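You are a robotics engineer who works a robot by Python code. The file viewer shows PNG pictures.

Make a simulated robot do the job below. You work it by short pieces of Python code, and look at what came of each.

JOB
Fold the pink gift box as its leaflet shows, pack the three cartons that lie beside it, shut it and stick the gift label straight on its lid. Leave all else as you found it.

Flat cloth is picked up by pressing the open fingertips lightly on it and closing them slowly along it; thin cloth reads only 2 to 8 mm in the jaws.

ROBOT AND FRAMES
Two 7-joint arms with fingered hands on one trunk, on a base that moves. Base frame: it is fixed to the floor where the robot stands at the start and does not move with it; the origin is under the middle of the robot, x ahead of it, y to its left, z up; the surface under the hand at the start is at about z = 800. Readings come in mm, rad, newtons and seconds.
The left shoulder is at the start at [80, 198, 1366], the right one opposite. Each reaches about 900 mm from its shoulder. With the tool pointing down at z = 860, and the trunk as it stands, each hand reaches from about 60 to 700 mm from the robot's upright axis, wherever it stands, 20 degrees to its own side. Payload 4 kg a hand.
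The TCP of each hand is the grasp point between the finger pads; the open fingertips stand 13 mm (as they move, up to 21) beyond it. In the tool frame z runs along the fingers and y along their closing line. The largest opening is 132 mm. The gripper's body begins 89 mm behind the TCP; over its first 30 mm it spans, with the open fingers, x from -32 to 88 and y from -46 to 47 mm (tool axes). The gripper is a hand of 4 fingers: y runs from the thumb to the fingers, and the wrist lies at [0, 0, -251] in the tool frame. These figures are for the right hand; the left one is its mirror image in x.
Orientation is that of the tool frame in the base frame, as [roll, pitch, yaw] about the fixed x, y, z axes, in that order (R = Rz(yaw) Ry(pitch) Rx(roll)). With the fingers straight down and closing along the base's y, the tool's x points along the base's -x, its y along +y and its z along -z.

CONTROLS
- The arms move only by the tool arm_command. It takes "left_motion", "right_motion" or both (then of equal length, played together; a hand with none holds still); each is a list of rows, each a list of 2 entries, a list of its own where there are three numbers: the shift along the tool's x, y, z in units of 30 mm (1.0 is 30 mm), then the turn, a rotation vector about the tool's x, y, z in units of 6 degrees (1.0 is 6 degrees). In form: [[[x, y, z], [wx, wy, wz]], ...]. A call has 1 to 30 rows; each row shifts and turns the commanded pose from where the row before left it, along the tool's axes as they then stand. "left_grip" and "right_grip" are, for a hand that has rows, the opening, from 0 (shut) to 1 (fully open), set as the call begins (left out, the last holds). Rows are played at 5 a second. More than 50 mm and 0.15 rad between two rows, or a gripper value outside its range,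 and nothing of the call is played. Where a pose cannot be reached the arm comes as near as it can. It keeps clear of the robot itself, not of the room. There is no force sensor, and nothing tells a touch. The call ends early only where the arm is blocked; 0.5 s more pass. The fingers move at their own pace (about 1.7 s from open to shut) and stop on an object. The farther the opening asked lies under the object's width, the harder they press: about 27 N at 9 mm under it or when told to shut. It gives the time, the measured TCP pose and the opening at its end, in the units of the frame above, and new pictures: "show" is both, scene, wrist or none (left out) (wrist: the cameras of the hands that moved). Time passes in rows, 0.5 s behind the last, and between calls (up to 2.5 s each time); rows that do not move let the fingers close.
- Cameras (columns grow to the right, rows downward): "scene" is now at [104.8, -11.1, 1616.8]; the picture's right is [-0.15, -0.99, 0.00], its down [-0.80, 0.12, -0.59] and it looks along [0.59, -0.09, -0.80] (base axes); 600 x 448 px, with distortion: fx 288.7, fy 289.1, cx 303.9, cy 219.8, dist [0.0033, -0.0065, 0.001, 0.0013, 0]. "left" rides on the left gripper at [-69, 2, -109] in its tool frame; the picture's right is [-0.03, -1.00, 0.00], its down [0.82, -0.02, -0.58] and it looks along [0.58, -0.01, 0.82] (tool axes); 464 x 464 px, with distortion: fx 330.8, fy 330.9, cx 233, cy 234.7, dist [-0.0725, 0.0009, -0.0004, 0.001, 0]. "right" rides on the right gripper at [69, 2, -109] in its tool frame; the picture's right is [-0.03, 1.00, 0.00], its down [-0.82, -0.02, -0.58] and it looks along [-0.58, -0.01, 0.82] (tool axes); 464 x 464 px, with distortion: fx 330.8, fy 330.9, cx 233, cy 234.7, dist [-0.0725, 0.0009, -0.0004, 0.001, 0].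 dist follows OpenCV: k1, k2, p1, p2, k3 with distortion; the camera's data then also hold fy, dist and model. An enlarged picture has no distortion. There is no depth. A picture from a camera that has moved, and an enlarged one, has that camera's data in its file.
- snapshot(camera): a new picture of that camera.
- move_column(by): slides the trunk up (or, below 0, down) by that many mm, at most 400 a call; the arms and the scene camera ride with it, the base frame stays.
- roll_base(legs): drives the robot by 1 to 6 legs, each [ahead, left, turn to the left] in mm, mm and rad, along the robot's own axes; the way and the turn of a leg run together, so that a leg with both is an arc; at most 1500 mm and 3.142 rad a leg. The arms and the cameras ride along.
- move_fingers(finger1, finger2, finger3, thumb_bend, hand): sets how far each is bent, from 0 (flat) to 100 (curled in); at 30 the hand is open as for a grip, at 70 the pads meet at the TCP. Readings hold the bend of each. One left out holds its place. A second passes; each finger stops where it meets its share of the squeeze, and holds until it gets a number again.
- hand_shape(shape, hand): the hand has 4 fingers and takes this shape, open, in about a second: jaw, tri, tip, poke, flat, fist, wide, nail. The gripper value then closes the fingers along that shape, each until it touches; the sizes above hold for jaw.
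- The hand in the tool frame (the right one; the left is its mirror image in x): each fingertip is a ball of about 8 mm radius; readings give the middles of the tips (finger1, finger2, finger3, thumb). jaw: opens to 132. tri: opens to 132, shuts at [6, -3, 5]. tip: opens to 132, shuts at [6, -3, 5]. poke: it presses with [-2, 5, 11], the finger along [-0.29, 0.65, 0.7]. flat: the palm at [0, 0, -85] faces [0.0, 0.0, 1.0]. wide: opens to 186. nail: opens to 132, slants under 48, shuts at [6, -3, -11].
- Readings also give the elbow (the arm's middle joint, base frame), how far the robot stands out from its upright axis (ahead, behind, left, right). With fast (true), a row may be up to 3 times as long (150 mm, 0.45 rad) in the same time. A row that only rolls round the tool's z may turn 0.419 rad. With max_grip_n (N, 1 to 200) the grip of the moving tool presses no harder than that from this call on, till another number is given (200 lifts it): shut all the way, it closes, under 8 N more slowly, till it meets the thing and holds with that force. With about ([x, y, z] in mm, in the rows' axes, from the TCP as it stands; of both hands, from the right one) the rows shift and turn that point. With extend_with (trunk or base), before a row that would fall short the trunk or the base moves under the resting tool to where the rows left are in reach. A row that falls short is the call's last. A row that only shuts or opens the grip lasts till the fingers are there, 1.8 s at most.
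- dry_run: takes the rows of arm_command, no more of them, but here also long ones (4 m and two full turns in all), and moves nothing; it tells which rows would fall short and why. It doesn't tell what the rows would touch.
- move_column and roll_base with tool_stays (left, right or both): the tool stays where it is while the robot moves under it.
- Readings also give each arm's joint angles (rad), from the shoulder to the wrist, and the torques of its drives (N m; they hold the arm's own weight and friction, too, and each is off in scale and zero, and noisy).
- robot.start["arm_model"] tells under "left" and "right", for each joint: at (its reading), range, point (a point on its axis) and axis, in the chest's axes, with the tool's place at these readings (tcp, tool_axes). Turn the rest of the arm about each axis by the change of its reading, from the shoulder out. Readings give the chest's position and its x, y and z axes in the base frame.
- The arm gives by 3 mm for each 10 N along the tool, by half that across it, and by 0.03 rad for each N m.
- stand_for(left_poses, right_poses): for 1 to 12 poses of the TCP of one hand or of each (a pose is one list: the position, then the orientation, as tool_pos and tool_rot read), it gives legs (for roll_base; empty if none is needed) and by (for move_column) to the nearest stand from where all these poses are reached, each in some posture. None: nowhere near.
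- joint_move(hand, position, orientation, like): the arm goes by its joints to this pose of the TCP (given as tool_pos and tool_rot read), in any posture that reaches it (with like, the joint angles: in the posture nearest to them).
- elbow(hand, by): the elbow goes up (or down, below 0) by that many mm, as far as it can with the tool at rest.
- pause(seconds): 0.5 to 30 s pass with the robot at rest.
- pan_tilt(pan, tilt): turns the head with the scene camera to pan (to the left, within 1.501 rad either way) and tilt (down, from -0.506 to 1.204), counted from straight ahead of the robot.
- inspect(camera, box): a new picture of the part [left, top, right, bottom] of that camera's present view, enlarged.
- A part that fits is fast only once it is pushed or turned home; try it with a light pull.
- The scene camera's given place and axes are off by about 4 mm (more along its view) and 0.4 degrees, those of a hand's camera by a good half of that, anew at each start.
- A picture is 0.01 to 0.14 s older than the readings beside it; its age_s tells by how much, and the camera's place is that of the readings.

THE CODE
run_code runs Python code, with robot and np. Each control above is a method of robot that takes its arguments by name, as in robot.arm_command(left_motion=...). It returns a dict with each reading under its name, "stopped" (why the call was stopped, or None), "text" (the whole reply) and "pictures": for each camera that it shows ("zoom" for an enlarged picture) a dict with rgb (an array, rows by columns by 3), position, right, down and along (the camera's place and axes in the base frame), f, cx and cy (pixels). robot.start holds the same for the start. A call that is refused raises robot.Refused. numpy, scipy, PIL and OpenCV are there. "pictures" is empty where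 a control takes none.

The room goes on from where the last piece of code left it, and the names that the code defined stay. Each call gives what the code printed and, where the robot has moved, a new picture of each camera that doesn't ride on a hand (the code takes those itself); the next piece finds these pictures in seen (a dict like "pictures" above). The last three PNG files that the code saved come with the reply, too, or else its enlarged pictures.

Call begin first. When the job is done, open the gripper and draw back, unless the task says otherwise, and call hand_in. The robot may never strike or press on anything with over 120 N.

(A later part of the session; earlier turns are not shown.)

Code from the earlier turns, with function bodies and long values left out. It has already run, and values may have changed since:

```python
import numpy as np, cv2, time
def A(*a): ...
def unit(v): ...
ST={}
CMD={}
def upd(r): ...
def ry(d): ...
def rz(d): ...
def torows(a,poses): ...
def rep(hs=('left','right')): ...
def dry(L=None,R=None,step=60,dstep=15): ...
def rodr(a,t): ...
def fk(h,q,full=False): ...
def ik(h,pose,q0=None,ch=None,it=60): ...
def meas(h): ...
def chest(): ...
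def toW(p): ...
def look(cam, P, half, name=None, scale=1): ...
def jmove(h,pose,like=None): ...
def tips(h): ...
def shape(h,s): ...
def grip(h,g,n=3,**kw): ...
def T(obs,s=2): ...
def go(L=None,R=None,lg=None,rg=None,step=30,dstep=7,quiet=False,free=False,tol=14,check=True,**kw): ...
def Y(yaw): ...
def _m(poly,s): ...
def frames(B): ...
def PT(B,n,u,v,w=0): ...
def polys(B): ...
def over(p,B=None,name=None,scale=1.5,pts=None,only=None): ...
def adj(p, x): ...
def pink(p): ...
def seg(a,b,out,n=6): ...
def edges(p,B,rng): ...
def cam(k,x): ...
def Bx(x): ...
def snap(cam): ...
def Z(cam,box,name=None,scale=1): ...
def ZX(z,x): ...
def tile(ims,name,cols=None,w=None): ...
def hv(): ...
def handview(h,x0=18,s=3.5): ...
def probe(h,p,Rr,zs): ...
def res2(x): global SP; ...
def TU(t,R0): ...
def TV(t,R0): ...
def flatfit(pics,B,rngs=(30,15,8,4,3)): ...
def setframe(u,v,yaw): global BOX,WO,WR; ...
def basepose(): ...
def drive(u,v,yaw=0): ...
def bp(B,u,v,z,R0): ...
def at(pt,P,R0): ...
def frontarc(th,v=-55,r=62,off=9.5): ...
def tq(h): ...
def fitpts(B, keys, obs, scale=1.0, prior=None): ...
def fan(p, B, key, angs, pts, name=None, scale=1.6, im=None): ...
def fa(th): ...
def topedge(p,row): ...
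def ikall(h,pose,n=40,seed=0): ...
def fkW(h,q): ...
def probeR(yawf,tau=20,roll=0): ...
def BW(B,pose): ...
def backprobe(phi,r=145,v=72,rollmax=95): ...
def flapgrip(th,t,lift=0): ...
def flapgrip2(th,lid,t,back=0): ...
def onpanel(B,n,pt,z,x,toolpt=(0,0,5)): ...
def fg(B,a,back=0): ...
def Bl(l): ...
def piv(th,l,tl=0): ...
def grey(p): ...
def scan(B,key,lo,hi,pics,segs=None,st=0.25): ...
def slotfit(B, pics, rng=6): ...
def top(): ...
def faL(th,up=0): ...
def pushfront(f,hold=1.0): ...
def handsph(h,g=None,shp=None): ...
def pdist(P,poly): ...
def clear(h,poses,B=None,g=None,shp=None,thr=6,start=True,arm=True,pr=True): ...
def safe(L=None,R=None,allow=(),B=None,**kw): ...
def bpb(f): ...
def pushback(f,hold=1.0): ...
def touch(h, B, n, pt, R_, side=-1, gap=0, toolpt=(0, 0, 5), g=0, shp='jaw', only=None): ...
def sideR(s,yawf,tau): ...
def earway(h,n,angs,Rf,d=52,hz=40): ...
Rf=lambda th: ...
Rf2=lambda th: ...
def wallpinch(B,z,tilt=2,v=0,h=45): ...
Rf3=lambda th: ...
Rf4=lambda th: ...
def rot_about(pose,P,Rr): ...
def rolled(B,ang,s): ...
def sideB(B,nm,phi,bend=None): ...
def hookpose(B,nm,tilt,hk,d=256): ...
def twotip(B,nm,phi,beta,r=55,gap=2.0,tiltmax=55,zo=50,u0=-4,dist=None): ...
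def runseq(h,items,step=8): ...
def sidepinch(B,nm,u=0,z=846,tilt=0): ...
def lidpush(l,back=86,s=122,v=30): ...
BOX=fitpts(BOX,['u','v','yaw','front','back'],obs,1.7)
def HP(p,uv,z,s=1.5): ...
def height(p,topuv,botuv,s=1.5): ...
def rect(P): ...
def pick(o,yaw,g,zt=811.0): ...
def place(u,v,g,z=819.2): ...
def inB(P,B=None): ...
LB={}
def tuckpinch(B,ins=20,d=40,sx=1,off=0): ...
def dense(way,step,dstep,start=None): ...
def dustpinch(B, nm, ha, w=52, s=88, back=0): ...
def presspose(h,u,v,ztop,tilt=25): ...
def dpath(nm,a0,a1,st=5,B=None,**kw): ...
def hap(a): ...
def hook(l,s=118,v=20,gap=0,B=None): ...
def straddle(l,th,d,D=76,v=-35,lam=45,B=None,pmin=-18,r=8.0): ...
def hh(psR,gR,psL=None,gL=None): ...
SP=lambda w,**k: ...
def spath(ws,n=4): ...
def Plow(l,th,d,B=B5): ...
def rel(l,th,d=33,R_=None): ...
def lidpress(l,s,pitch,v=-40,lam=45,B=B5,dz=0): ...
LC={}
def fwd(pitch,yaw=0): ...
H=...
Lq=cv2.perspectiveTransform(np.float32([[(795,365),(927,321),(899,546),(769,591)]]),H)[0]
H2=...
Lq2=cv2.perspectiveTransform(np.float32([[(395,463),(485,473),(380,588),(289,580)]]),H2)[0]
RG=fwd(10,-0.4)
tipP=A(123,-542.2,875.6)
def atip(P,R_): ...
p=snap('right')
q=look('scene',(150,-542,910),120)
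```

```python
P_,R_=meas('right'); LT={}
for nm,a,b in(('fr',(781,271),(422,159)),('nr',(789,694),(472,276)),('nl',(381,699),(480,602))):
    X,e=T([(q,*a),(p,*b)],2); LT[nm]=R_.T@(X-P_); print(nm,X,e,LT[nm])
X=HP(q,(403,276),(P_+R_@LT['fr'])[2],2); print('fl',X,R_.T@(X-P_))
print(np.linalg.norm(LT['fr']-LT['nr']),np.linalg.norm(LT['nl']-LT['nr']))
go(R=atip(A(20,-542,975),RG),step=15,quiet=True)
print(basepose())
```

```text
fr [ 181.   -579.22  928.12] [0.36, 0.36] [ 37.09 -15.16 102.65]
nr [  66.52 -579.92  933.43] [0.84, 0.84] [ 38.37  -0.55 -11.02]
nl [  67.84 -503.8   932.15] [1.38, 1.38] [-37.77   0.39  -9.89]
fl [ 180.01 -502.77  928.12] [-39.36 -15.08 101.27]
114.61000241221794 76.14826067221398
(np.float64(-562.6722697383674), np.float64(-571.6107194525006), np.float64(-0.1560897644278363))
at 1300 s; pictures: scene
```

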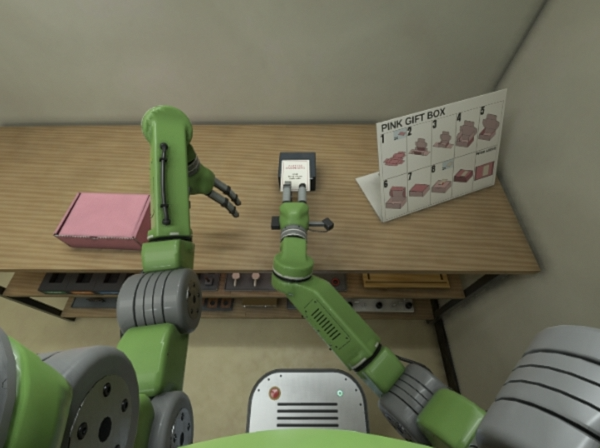

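```python
drive(-565,-5); rep()
LT['fl']=A(-39.36,-15.1,101.3)
far=(LT['fr']+LT['fl'])/2; near=(LT['nr']+LT['nl'])/2
LID=dict(c=A(7.0,11.5,0),yaw=-2.4)
def labelpose(tilt,h,du=0,dv=0,dyaw=0):
    # far edge centre over its place on the lid, h above it; label tilted by tilt (far end down)
    a=unit(far-near); b=unit(LT['nl']+LT['fl']-LT['nr']-LT['fr']); b=unit(b-a*(a@b)); Lf=np.array([a,b,np.cross(a,b)]).T
    Rw=rz(LID['yaw']+dyaw)@ry(tilt); R_=Rw@Lf.T
    P=LID['c']+rz(LID['yaw'])@A(56.5+du,-20+dv,0)+A(0,0,876.5+h)
    return (P-R_@far,R_)
Bc=dict(BOX,u=5,yaw=-2.4,lid=92.5)
for t in(12,14,16): ps=labelpose(t,0); print(t,ps[0]); clear('right',[ps],[Bc],thr=12,arm=False)
safe(R=labelpose(15,30),B=Bc,step=15)
q=look('scene',(0,10,880),150); over(q,None,'a.png',2,pts=[meas('right')[0]+meas('right')[1]@LT[k] for k in LT]+[LC[k][0] for k in('rl','rr','fl','fr')])
p=snap('right'); over(p,None,'b.png',2,pts=[meas('right')[0]+meas('right')[1]@LT[k] for k in LT]+[LC[k][0] for k in('rl','rr','fl','fr')])
```

```text
stopped None
base [-567.8   -3.9    0.3]
  left pos [-40.68 254.44 960.7 ] err [0. 0. 0.] ang 0.0 w 131.6 q [0.12, -0.11, 1.36, 0.71, 1.03, -2.56, -0.66]
  right pos [  9.47  27.86 975.1 ] err [0. 0. 0.] ang 0.0 w 0.8 q [-0.74, -0.32, 0.59, 1.47, -0.91, -0.95, -1.72]
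12 [-38.43  -6.43 896.5 ]
clear right {'front': (-8.8, 'mid0', '1/1'), 'lid': (-6.0, 'mid1', '1/1'), 'tuck': (-5.8, 'mid1', '1/1')}
14 [-37.67  -6.47 900.02]
clear right {'front': (-4.1, 'mid0', '1/1'), 'lid': (-1.6, 'mid1', '1/1'), 'tuck': (-1.4, 'mid1', '1/1')}
16 [-36.79  -6.5  903.51]
clear right {'front': (0.6, 'mid0', '1/1'), 'lid': (2.8, 'mid1', '1/1'), 'tuck': (3.0, 'mid1', '1/1')}
  right pos [-39.09  -6.13 933.  ] err [-1.85  0.35  1.23] ang 0.0 w 0.8 q [-0.76, -0.48, 0.68, 1.56, -0.62, -1.16, -1.79]
at 1307 s; pictures: scene, a.png, b.png
```

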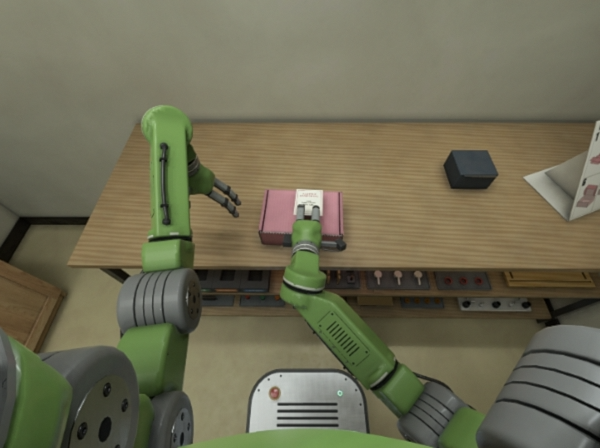

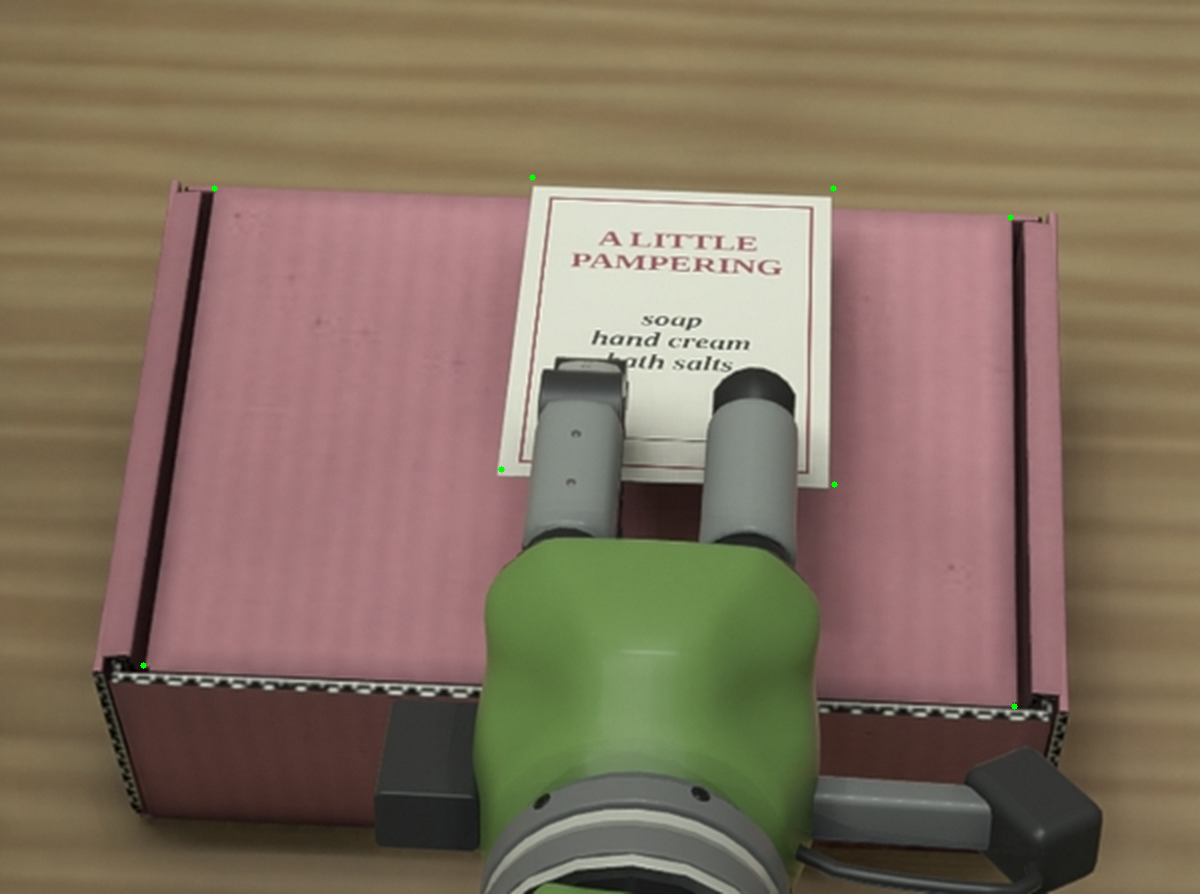

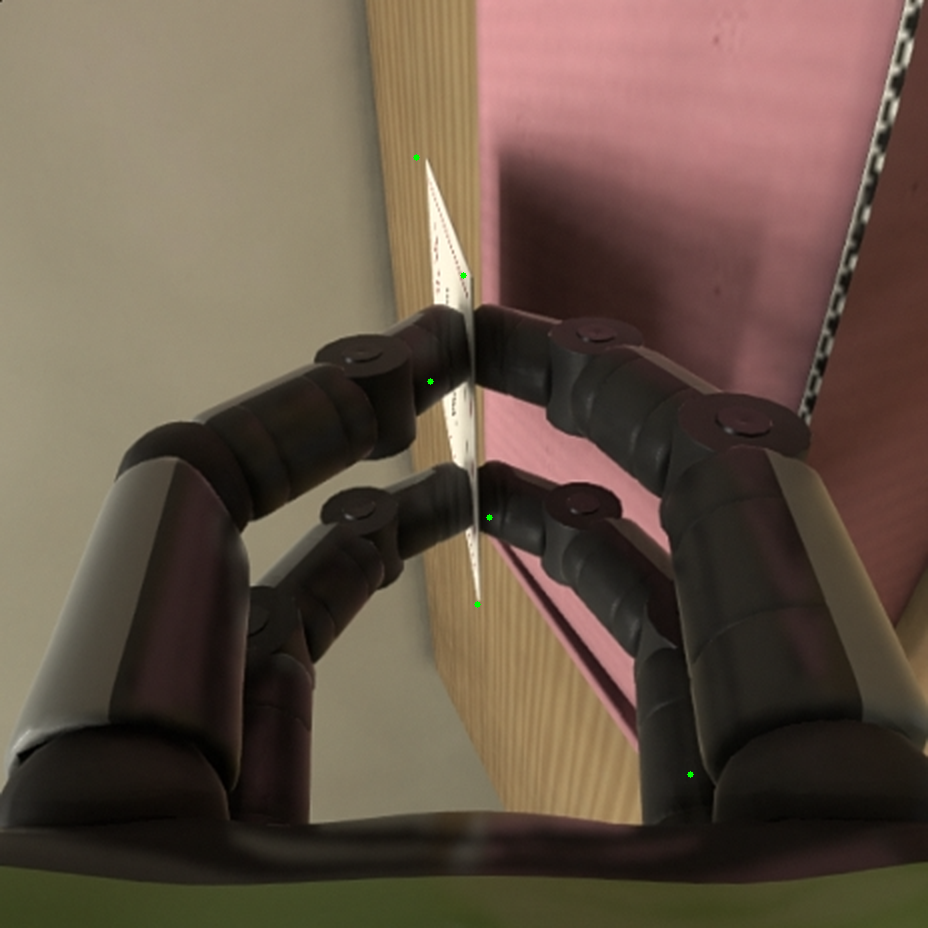

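```python
safe(R=labelpose(17,8),B=Bc,step=8)
q=look('scene',(0,10,880),150); over(q,None,'a.png',2)
p=snap('right'); over(p,None,'b.png',2)
```

```text
right pos [-36.12  -6.04 913.8 ] err [0.18 0.48 0.56] ang 0.2 w 0.8 q [-0.74, -0.47, 0.67, 1.52, -0.61, -1.14, -1.79]
at 1308 s; pictures: scene, a.png, b.png
```

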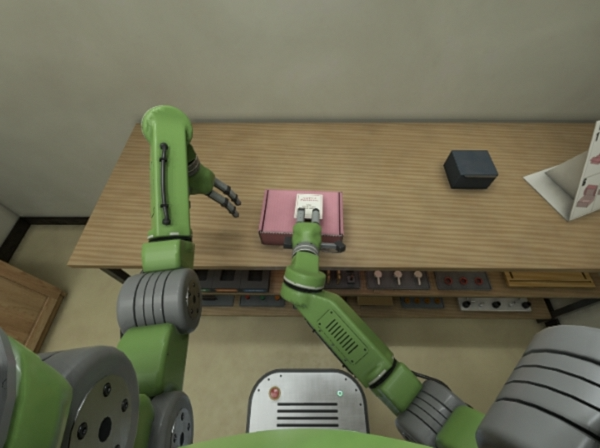

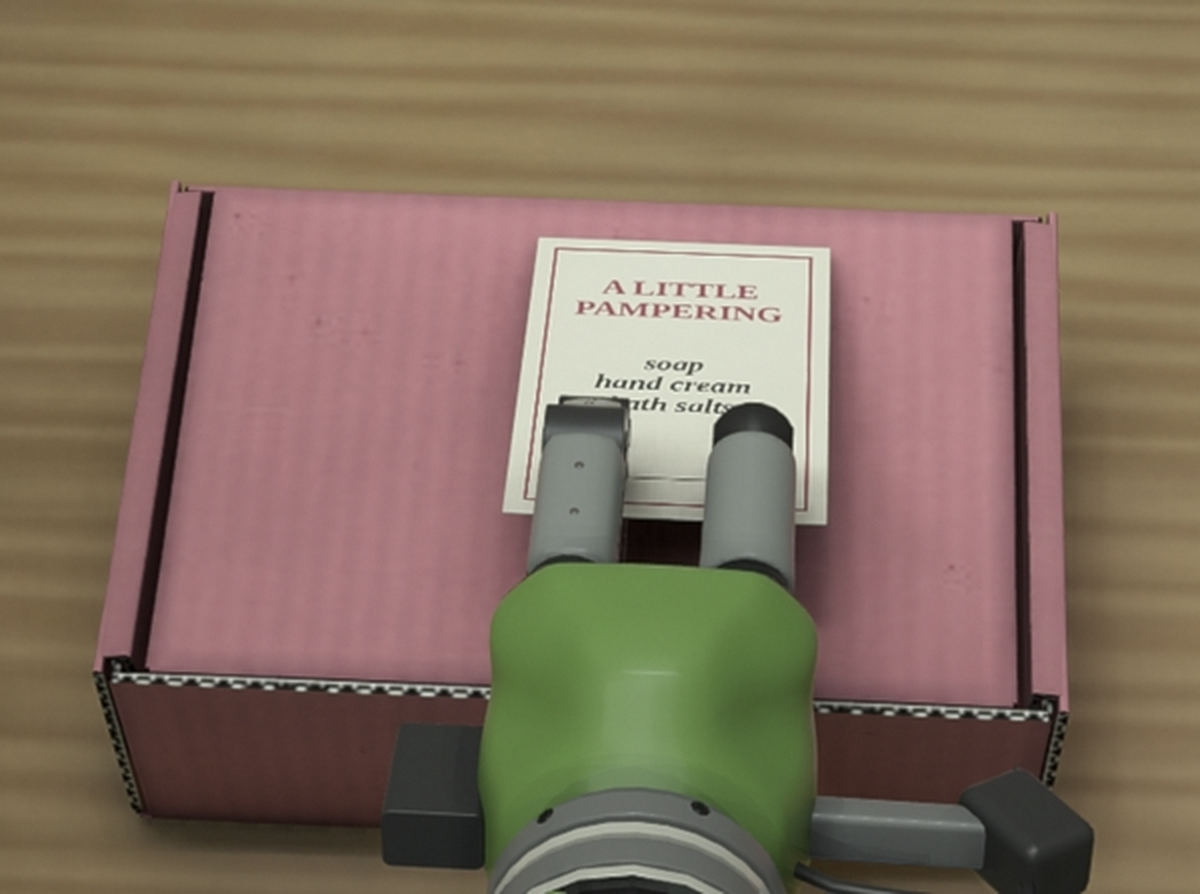

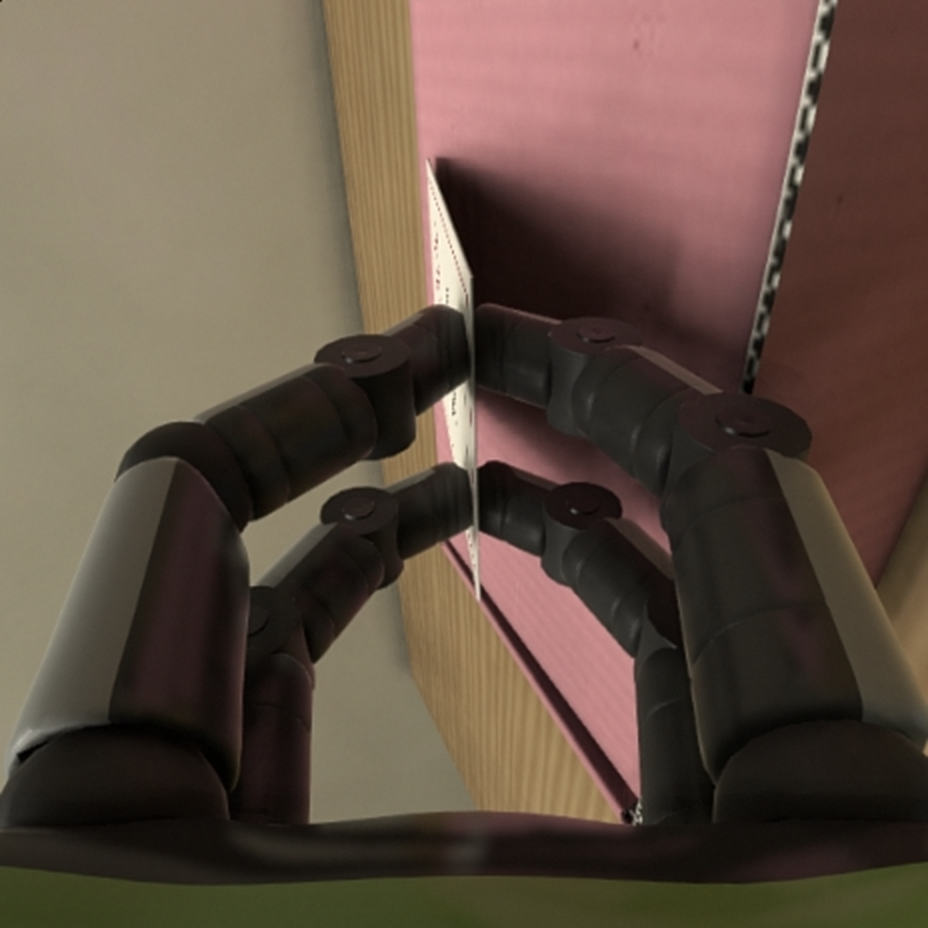

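```python
def lidH(rl,rr,fr,fl): return cv2.getPerspectiveTransform(np.float32([rl,rr,fr,fl]),np.float32([(73.5,104.7),(73.5,-104.7),(-73.5,-104.7),(-73.5,104.7)]))
H=lidH((215,189),(1012,217),(1016,706),(148,671))
Lq=cv2.perspectiveTransform(np.float32([[(539,237),(830,247)]]),H)[0]; print(Lq,Lq.mean(0),'angle',np.degrees(np.arctan2(Lq[1,0]-Lq[0,0],Lq[0,1]-Lq[1,1])))
print(T([(q,830,247),(p,427,158)],2),T([(q,827,525),(p,472,276)],2),T([(q,503,512),(p,480,602)],2))
print(HP(q,(539,237),880,2),HP(q,(830,247),880,2),HP(q,(215,189),877,2),HP(q,(1012,217),877,2))
pl=(A(50,-10,930),Y(87.6)); print(ik('left',pl))
```

```text
[[ 61.52  18.39]
 [ 61.63 -57.43]] [ 61.57 -19.52] angle 0.08251834
(array([ 59.71, -49.39, 882.84]), [0.34, 0.34]) (array([-48.77, -43.89, 917.61]), [0.81, 0.81]) (array([-44.  ,  32.1 , 916.58]), [0.87, 0.87])
[ 65.22  26.76 880.  ] [ 61.78 -49.27 880.  ] [ 83.86 113.25 877.  ] [ 74.01 -97.78 877.  ]
(array([-0.37,  0.67,  0.44,  0.71,  0.83, -2.29, -1.98]), 6.004249028209588e-05)
at 1308 s; pictures: none, as the robot has not moved
```

```python
go(R=labelpose(17,2.5,dv=-0.3),step=3)
def lidpt(u,v,z): return LID['c']+rz(LID['yaw'])@A(u,v,0)+A(0,0,z)
RL=Y(90+LID['yaw'])
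safe(L=[(A(20,200,955),Y(130)),(lidpt(48,100,945),RL),(lidpt(48,-20,935),RL),(lidpt(48,-20,903),RL)],B=Bc,lg=0,max_grip_n=200,step=20)
print(hh(CMD['right'],0))
q=look('scene',(0,10,880),150); over(q,None,'a.png',1.6)
p=snap('right'); over(p,None,'b.png',1.5)
pl=snap('left'); over(pl,None,'c.png',1.5)
```

```text
right pos [-35.76  -6.98 908.7 ] err [ 0.56 -0.15  0.96] ang 0.4 w 0.8 q [-0.75, -0.46, 0.65, 1.51, -0.62, -1.13, -1.78]
  left pos [ 54.41 -12.99 902.4 ] err [ 0.29 -2.5  -0.6 ] ang 0.3 w 0.1 q [-0.38, 0.69, 0.41, 0.64, 0.76, -2.17, -2.06]
(36, 'mid2', 'prox0')
at 1314 s; pictures: scene, a.png, b.png, c.png
```

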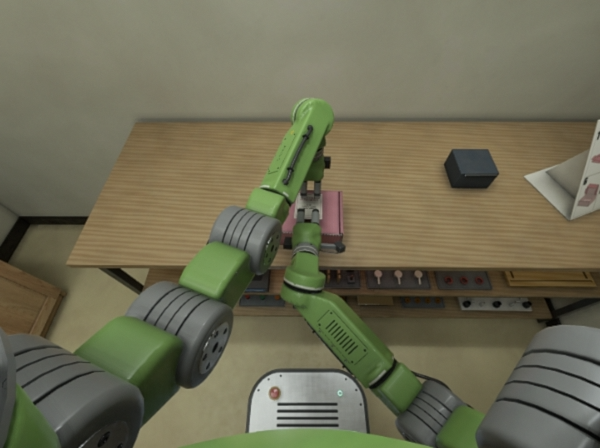

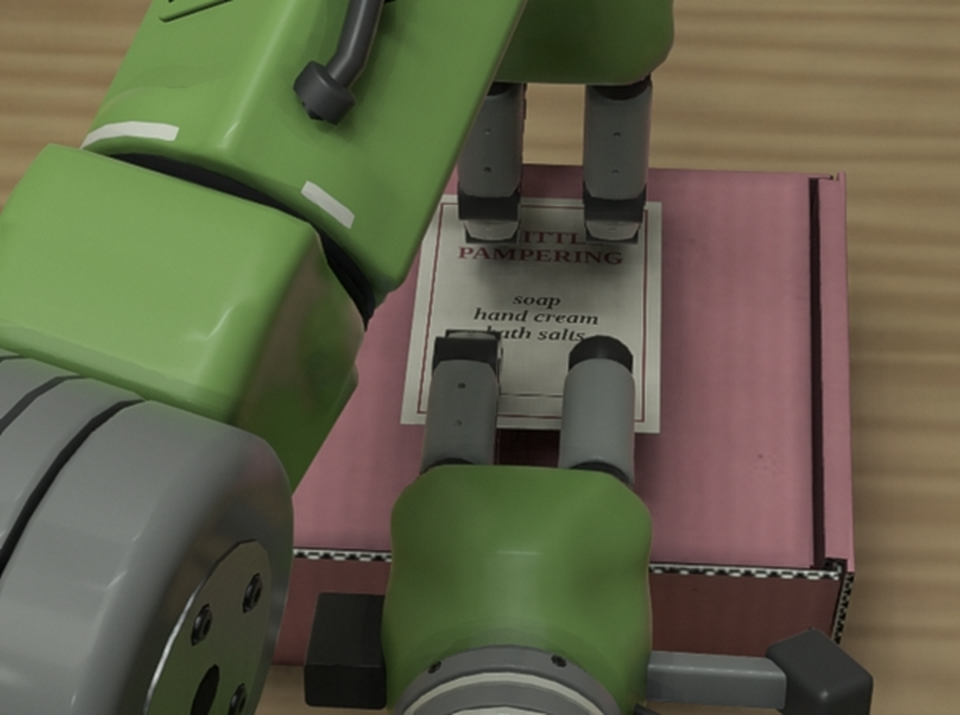

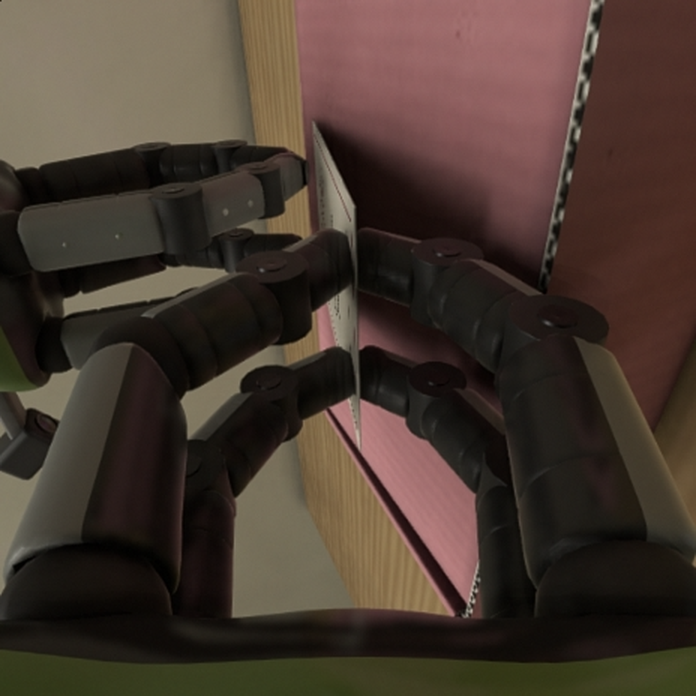

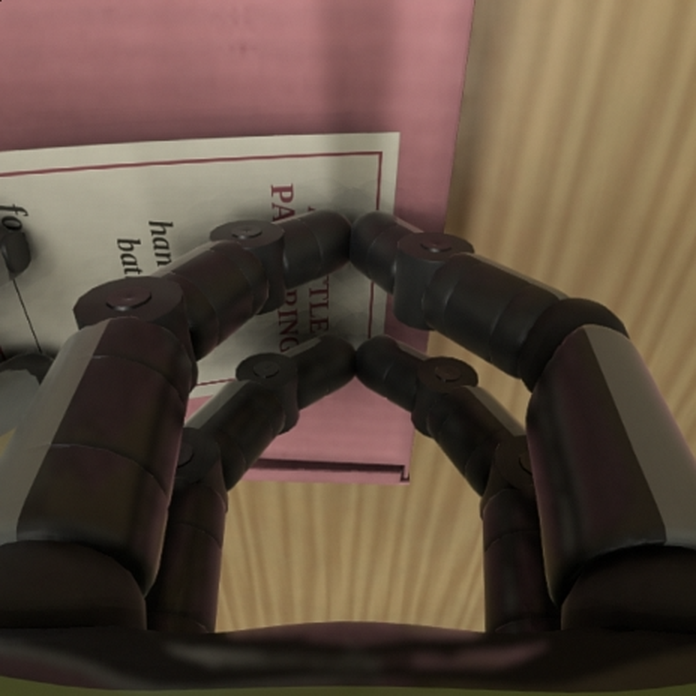

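```python
for z in(895,892,889,886):
    go(L=(lidpt(49.5,-19,z),RL),step=3,quiet=True); print(z,meas('left')[0]-CMD['left'][0],ST['left_joint torques'])
q=look('scene',(0,10,880),150); over(q,None,'a.png',1.6)
p=snap('right'); over(p,None,'b.png',1.5)
pl=snap('left'); over(pl,None,'c.png',1.5)
```

```text
895 [ 0.78 -1.78  0.8 ] [0.59, 15.59, 10.93, 4.81, -0.17, 0.06, 0.01]
892 [ 0.84 -1.65  3.3 ] [0.48, 13.43, 8.95, 3.26, -0.09, 0.11, 0.02]
889 [ 1.29 -3.09  4.9 ] [0.6, 11.75, 7.05, 2.22, 0.13, 0.08, 0.02]
886 [ 1.83 -3.63  7.4 ] [0.14, 9.76, 5.36, 1.04, 0.28, 0.18, 0.06]
at 1317 s; pictures: scene, a.png, b.png, c.png
```

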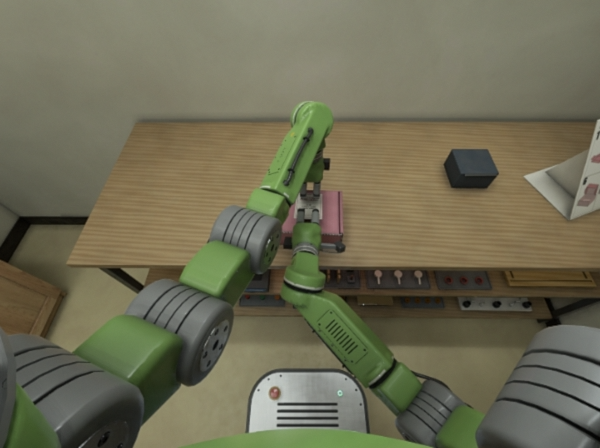

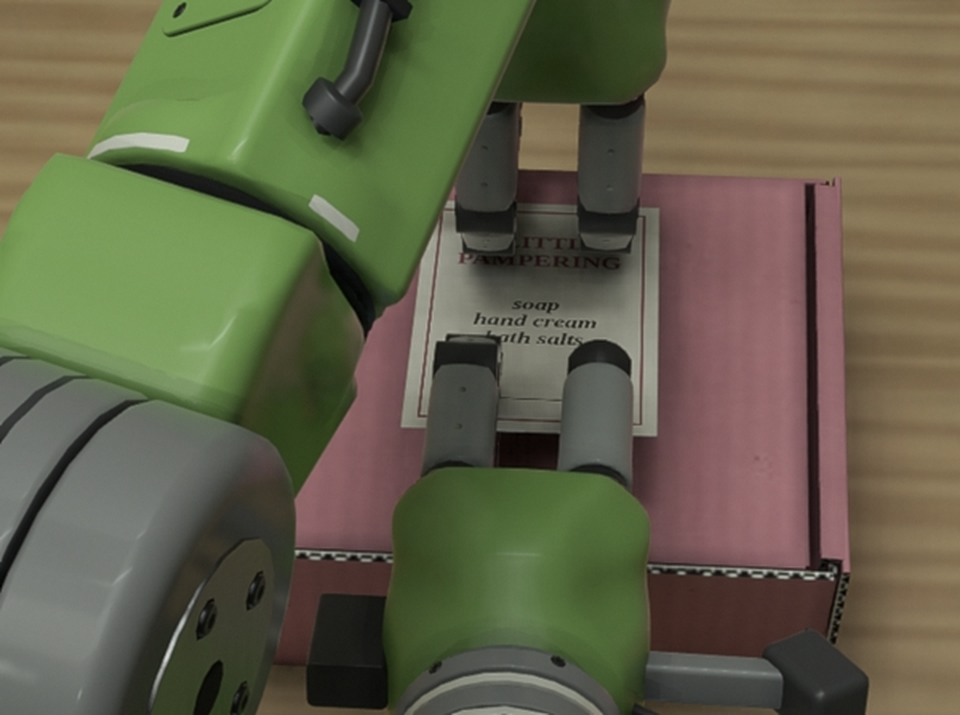

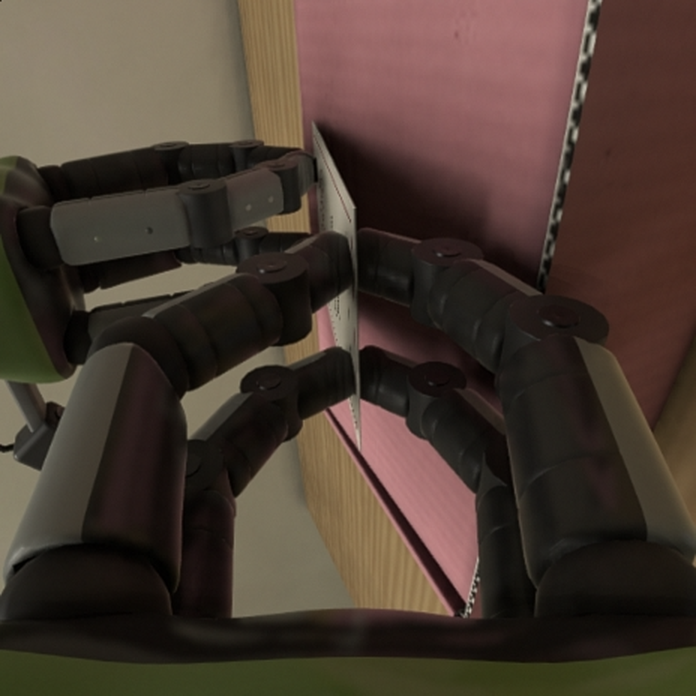

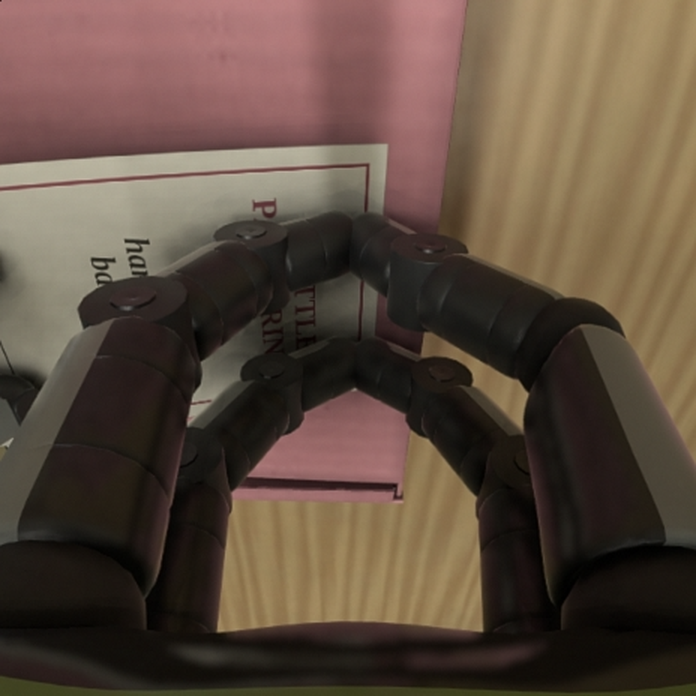

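```python
go(L=(lidpt(49.5,-19,888),RL),step=3,quiet=True)
c=CMD['right']
go(R=(c[0]+A(0,0,2),c[1]),rg=0.07,quiet=True); grip('right',0.07,3); print(ST['right_fingertips'])
p=snap('right'); over(p,None,'a.png',1.2)
go(R=(c[0]+rz(-2.4)@A(-32,0,1),c[1]),step=3,quiet=True)
go(R=(c[0]+rz(-2.4)@A(-45,0,15),c[1]),step=8); rep(['left'])
q=look('scene',(0,10,880),150); over(q,None,'b.png',1.6)
p=snap('right'); over(p,None,'c.png',1.5)
```

```text
[[17.7, 9.2, 4.1], [-18.3, 8.7, 4.2], [-18.4, -9.3, 3.8], [17.8, -8.8, 4.3]]
  right pos [-81.36  -4.28 923.  ] err [-0.09  0.66  0.26] ang 0.3 w 10.4 q [-0.87, -0.57, 0.69, 1.61, -0.62, -1.27, -1.68]
  left pos [ 57.68 -12.04 891.8 ] err [ 2.02 -2.48  3.8 ] ang 0.5 w 0.1 q [-0.37, 0.7, 0.36, 0.64, 0.71, -2.09, -2.11]
at 1323 s; pictures: scene, a.png, b.png, c.png
```

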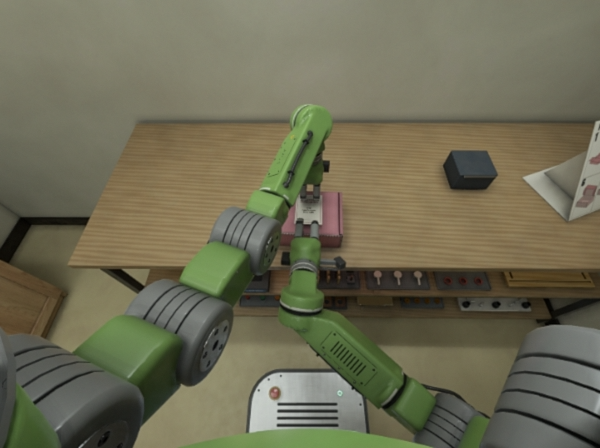

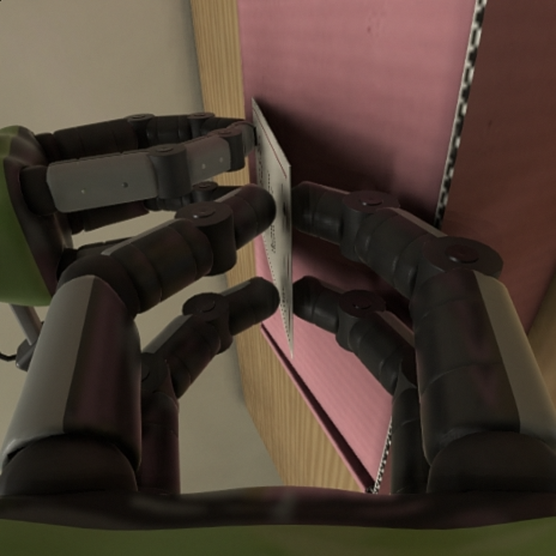

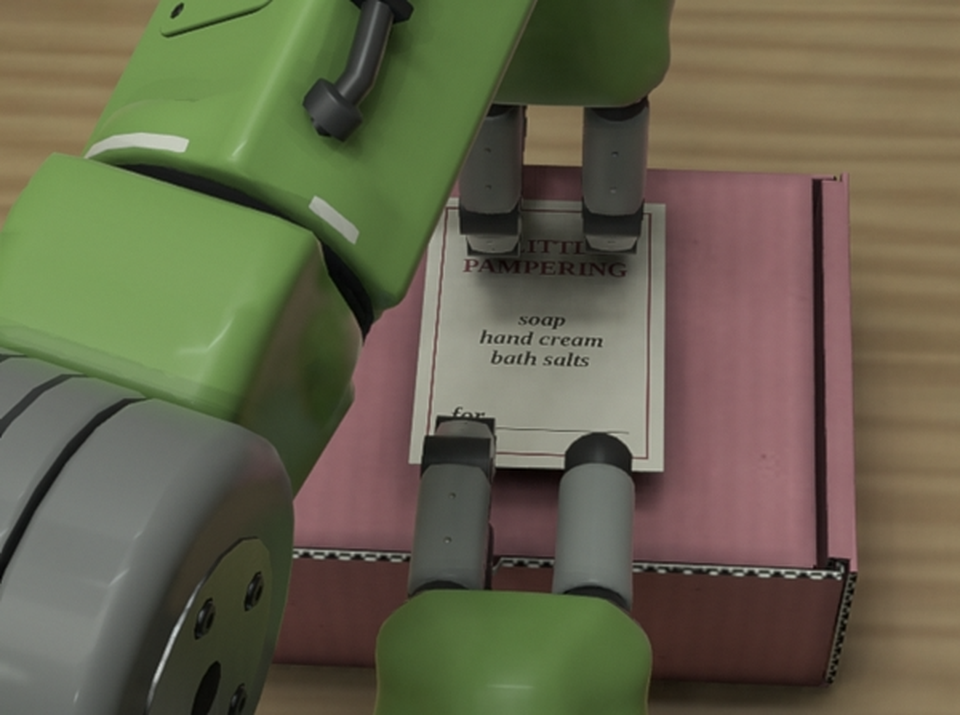

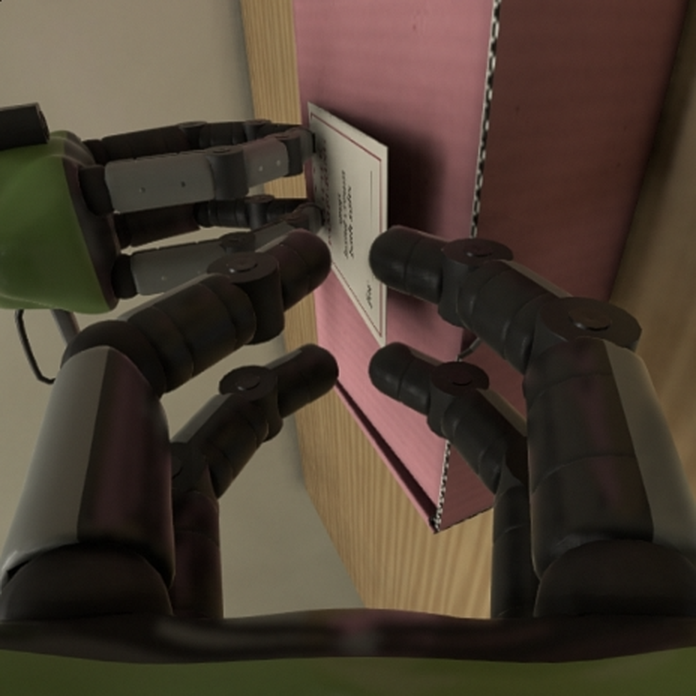

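```python
go(R=[(A(-85,-60,940),fwd(25,0)),(A(-70,-170,935),fwd(25,0))],rg=0.8,quiet=True)
def dab(u,v,z,R_=None,up=903,hold=2):
    R_=RL if R_ is None else R_
    go(L=(lidpt(u,v,up),R_),step=12,quiet=True); go(L=(lidpt(u,v,z),R_),step=4,quiet=True)
    if hold: grip('left',0,hold)
    print(u,v,z,'err',meas('left')[0]-CMD['left'][0],'z',meas('left')[0][2],ST['left_joint torques'][1:4])
    go(L=(lidpt(u,v,up),R_),step=8,quiet=True)
go(L=(lidpt(49.5,-19,905),RL),step=6,quiet=True)
p=snap('right'); over(p,None,'a.png',1.3)
dab(25,-18,885,up=906)
p=snap('right'); over(p,None,'b.png',1.3)
q=look('scene',(0,10,880),150); over(q,None,'c.png',1.6)
```

```text
25 -18 885 err [-0.54 -4.1   5.8 ] z 890.7999999999998 [11.95, 8.53, 3.23]
at 1330 s; pictures: scene, a.png, b.png, c.png
```

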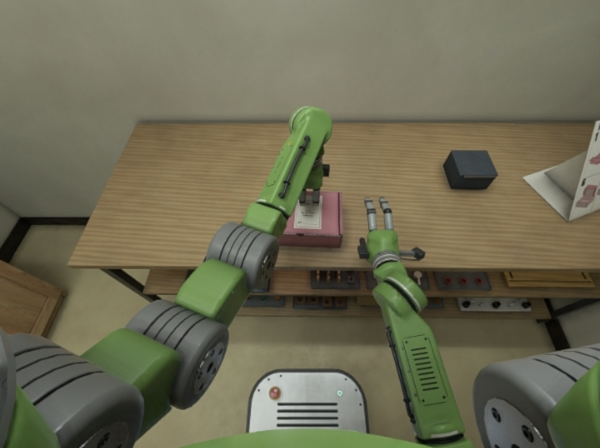

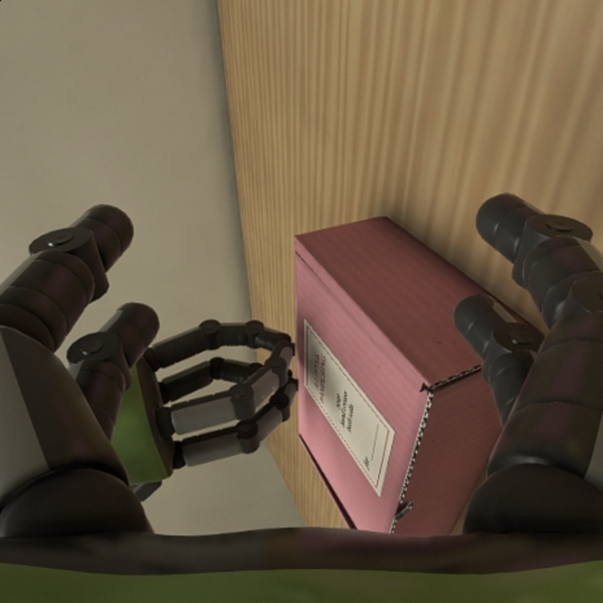

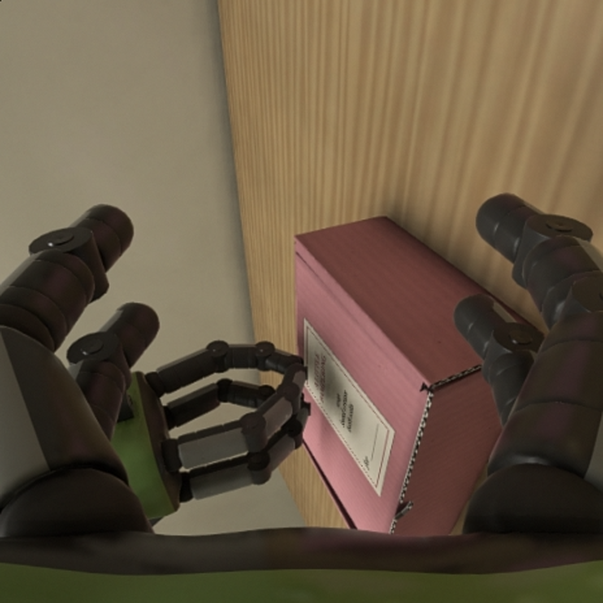

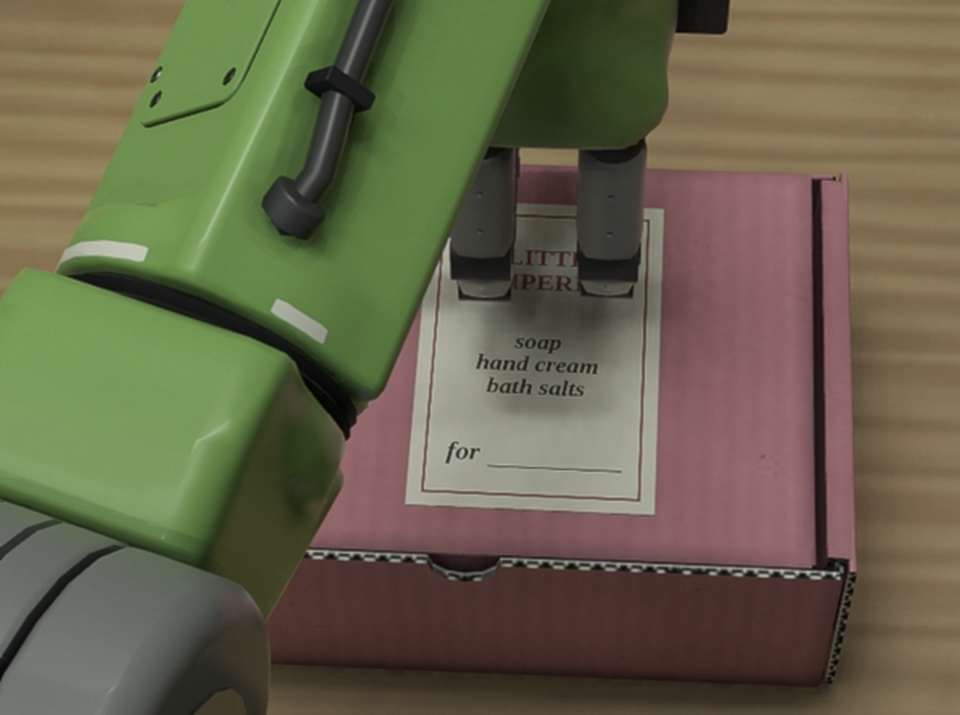

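```python
for u,z in((47,884),(23,883),(0,882),(-23,881),(-46,880)):
    for v in((-5,-29) if u in(47,0,-46) else (-29,-5)):
        dab(u,v,z,up=899,hold=3)
dab(0,-17,881,up=899,hold=4)
go(L=[(lidpt(0,0,940),RL),(A(10,230,960),Y(110))],step=20,quiet=True)
q=look('scene',(0,10,870),150); over(q,None,'a.png',2)
p=look('right',(0,-10,876),110); over(p,None,'b.png',2)
```

```text
47 -5 884 err [ 0.29 -1.46  7.3 ] z 891.2999999999998 [11.37, 7.29, 2.78]
47 -29 884 err [ 0.17 -2.93  6.1 ] z 890.0999999999999 [10.95, 7.12, 2.41]
23 -29 883 err [ 0.28 -2.74  7.2 ] z 890.1999999999999 [9.41, 6.9, 2.22]
23 -5 883 err [-0.19 -2.25  7.4 ] z 890.3999999999999 [9.62, 6.37, 1.81]
0 -5 882 err [-0.15 -2.19  7.2 ] z 889.1999999999999 [8.96, 6.37, 2.0]
0 -29 882 err [-0.13 -2.64  7.7 ] z 889.6999999999999 [9.46, 6.49, 2.33]
-23 -29 881 err [-0.15 -2.71  8.4 ] z 889.3999999999999 [8.55, 5.96, 2.15]
-23 -5 881 err [-0.76 -1.3   7.7 ] z 888.6999999999999 [7.48, 5.92, 1.8]
-46 -5 880 err [-0.17 -1.02  8.6 ] z 888.5999999999999 [7.38, 6.23, 2.09]
-46 -29 880 err [-0.31 -1.32  8.2 ] z 888.1999999999999 [7.65, 6.39, 1.77]
0 -17 881 err [-0.6  -1.52  9.2 ] z 890.1999999999999 [8.41, 5.83, 1.87]
at 1375 s; pictures: scene, a.png, b.png
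```

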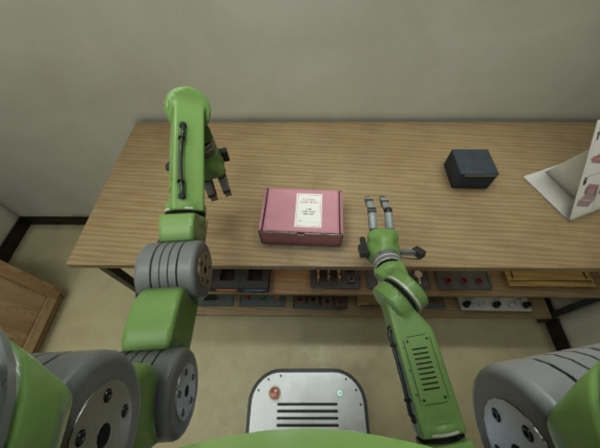

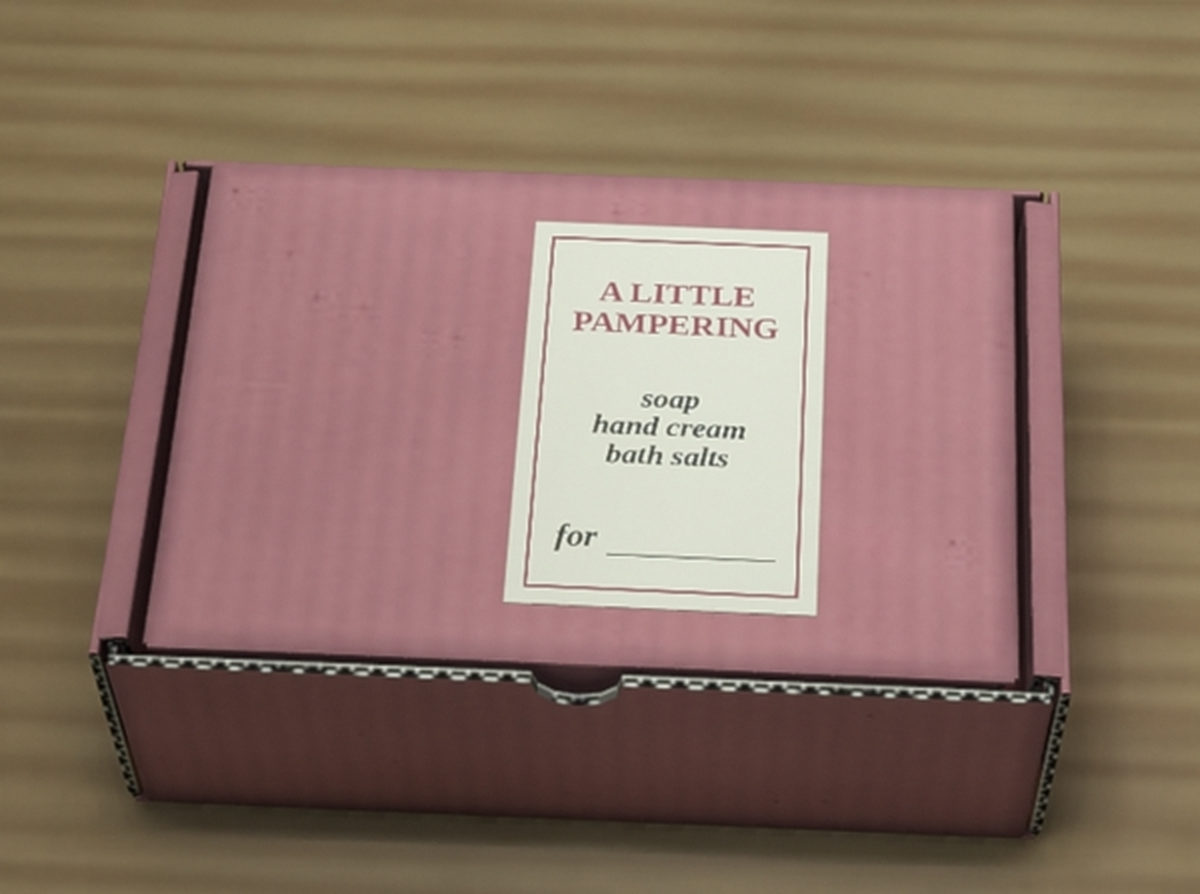

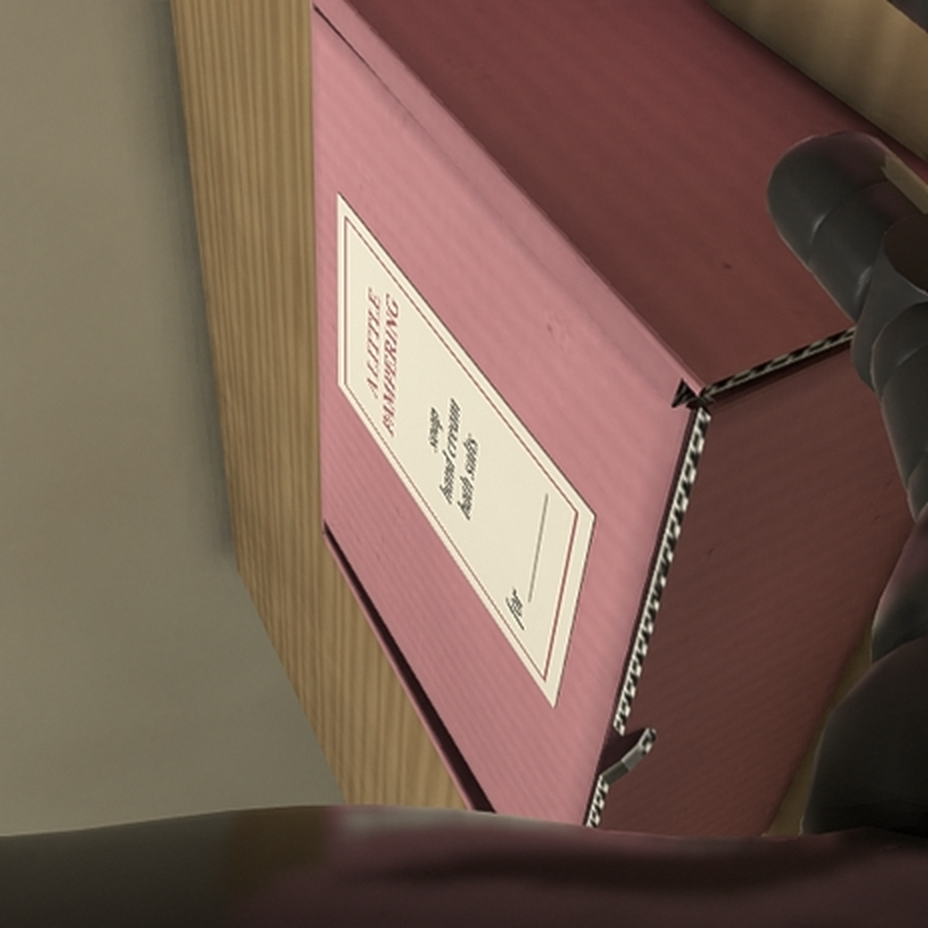

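```python
H=lidH((213,163),(1013,194),(1018,680),(144,645))
Lq=cv2.perspectiveTransform(np.float32([[(536,221),(828,232),(817,615),(503,601)]]),H)[0]; print(Lq,Lq.mean(0))
print('side angles',np.degrees(np.arctan2(Lq[0,1]-Lq[3,1],Lq[0,0]-Lq[3,0])),np.degrees(np.arctan2(Lq[1,1]-Lq[2,1],Lq[1,0]-Lq[2,0])))
safe(R=[(A(-30,-200,945),fwd(60,0)),(A(5,-200,900),TV(35,Y(87.6)))],B=Bc,rg=1.0,quiet=True)
p0=snap('right')
upd(robot.pause(seconds=30))
p=snap('right'); over(p,None,'a.png',2)
q2=look('scene',(0,10,870),150); over(q2,None,'b.png',2)
print(np.abs(p0['rgb'].astype(float)-p['rgb']).mean())
```

```text
[[ 58.57  19.09]
 [ 58.69 -56.65]
 [-57.56 -56.29]
 [-57.15  19.7 ]] [  0.64 -18.54]
side angles -0.29787907 -0.17780188
3.8017194931629015
at 1408 s; pictures: scene, a.png, b.png
```

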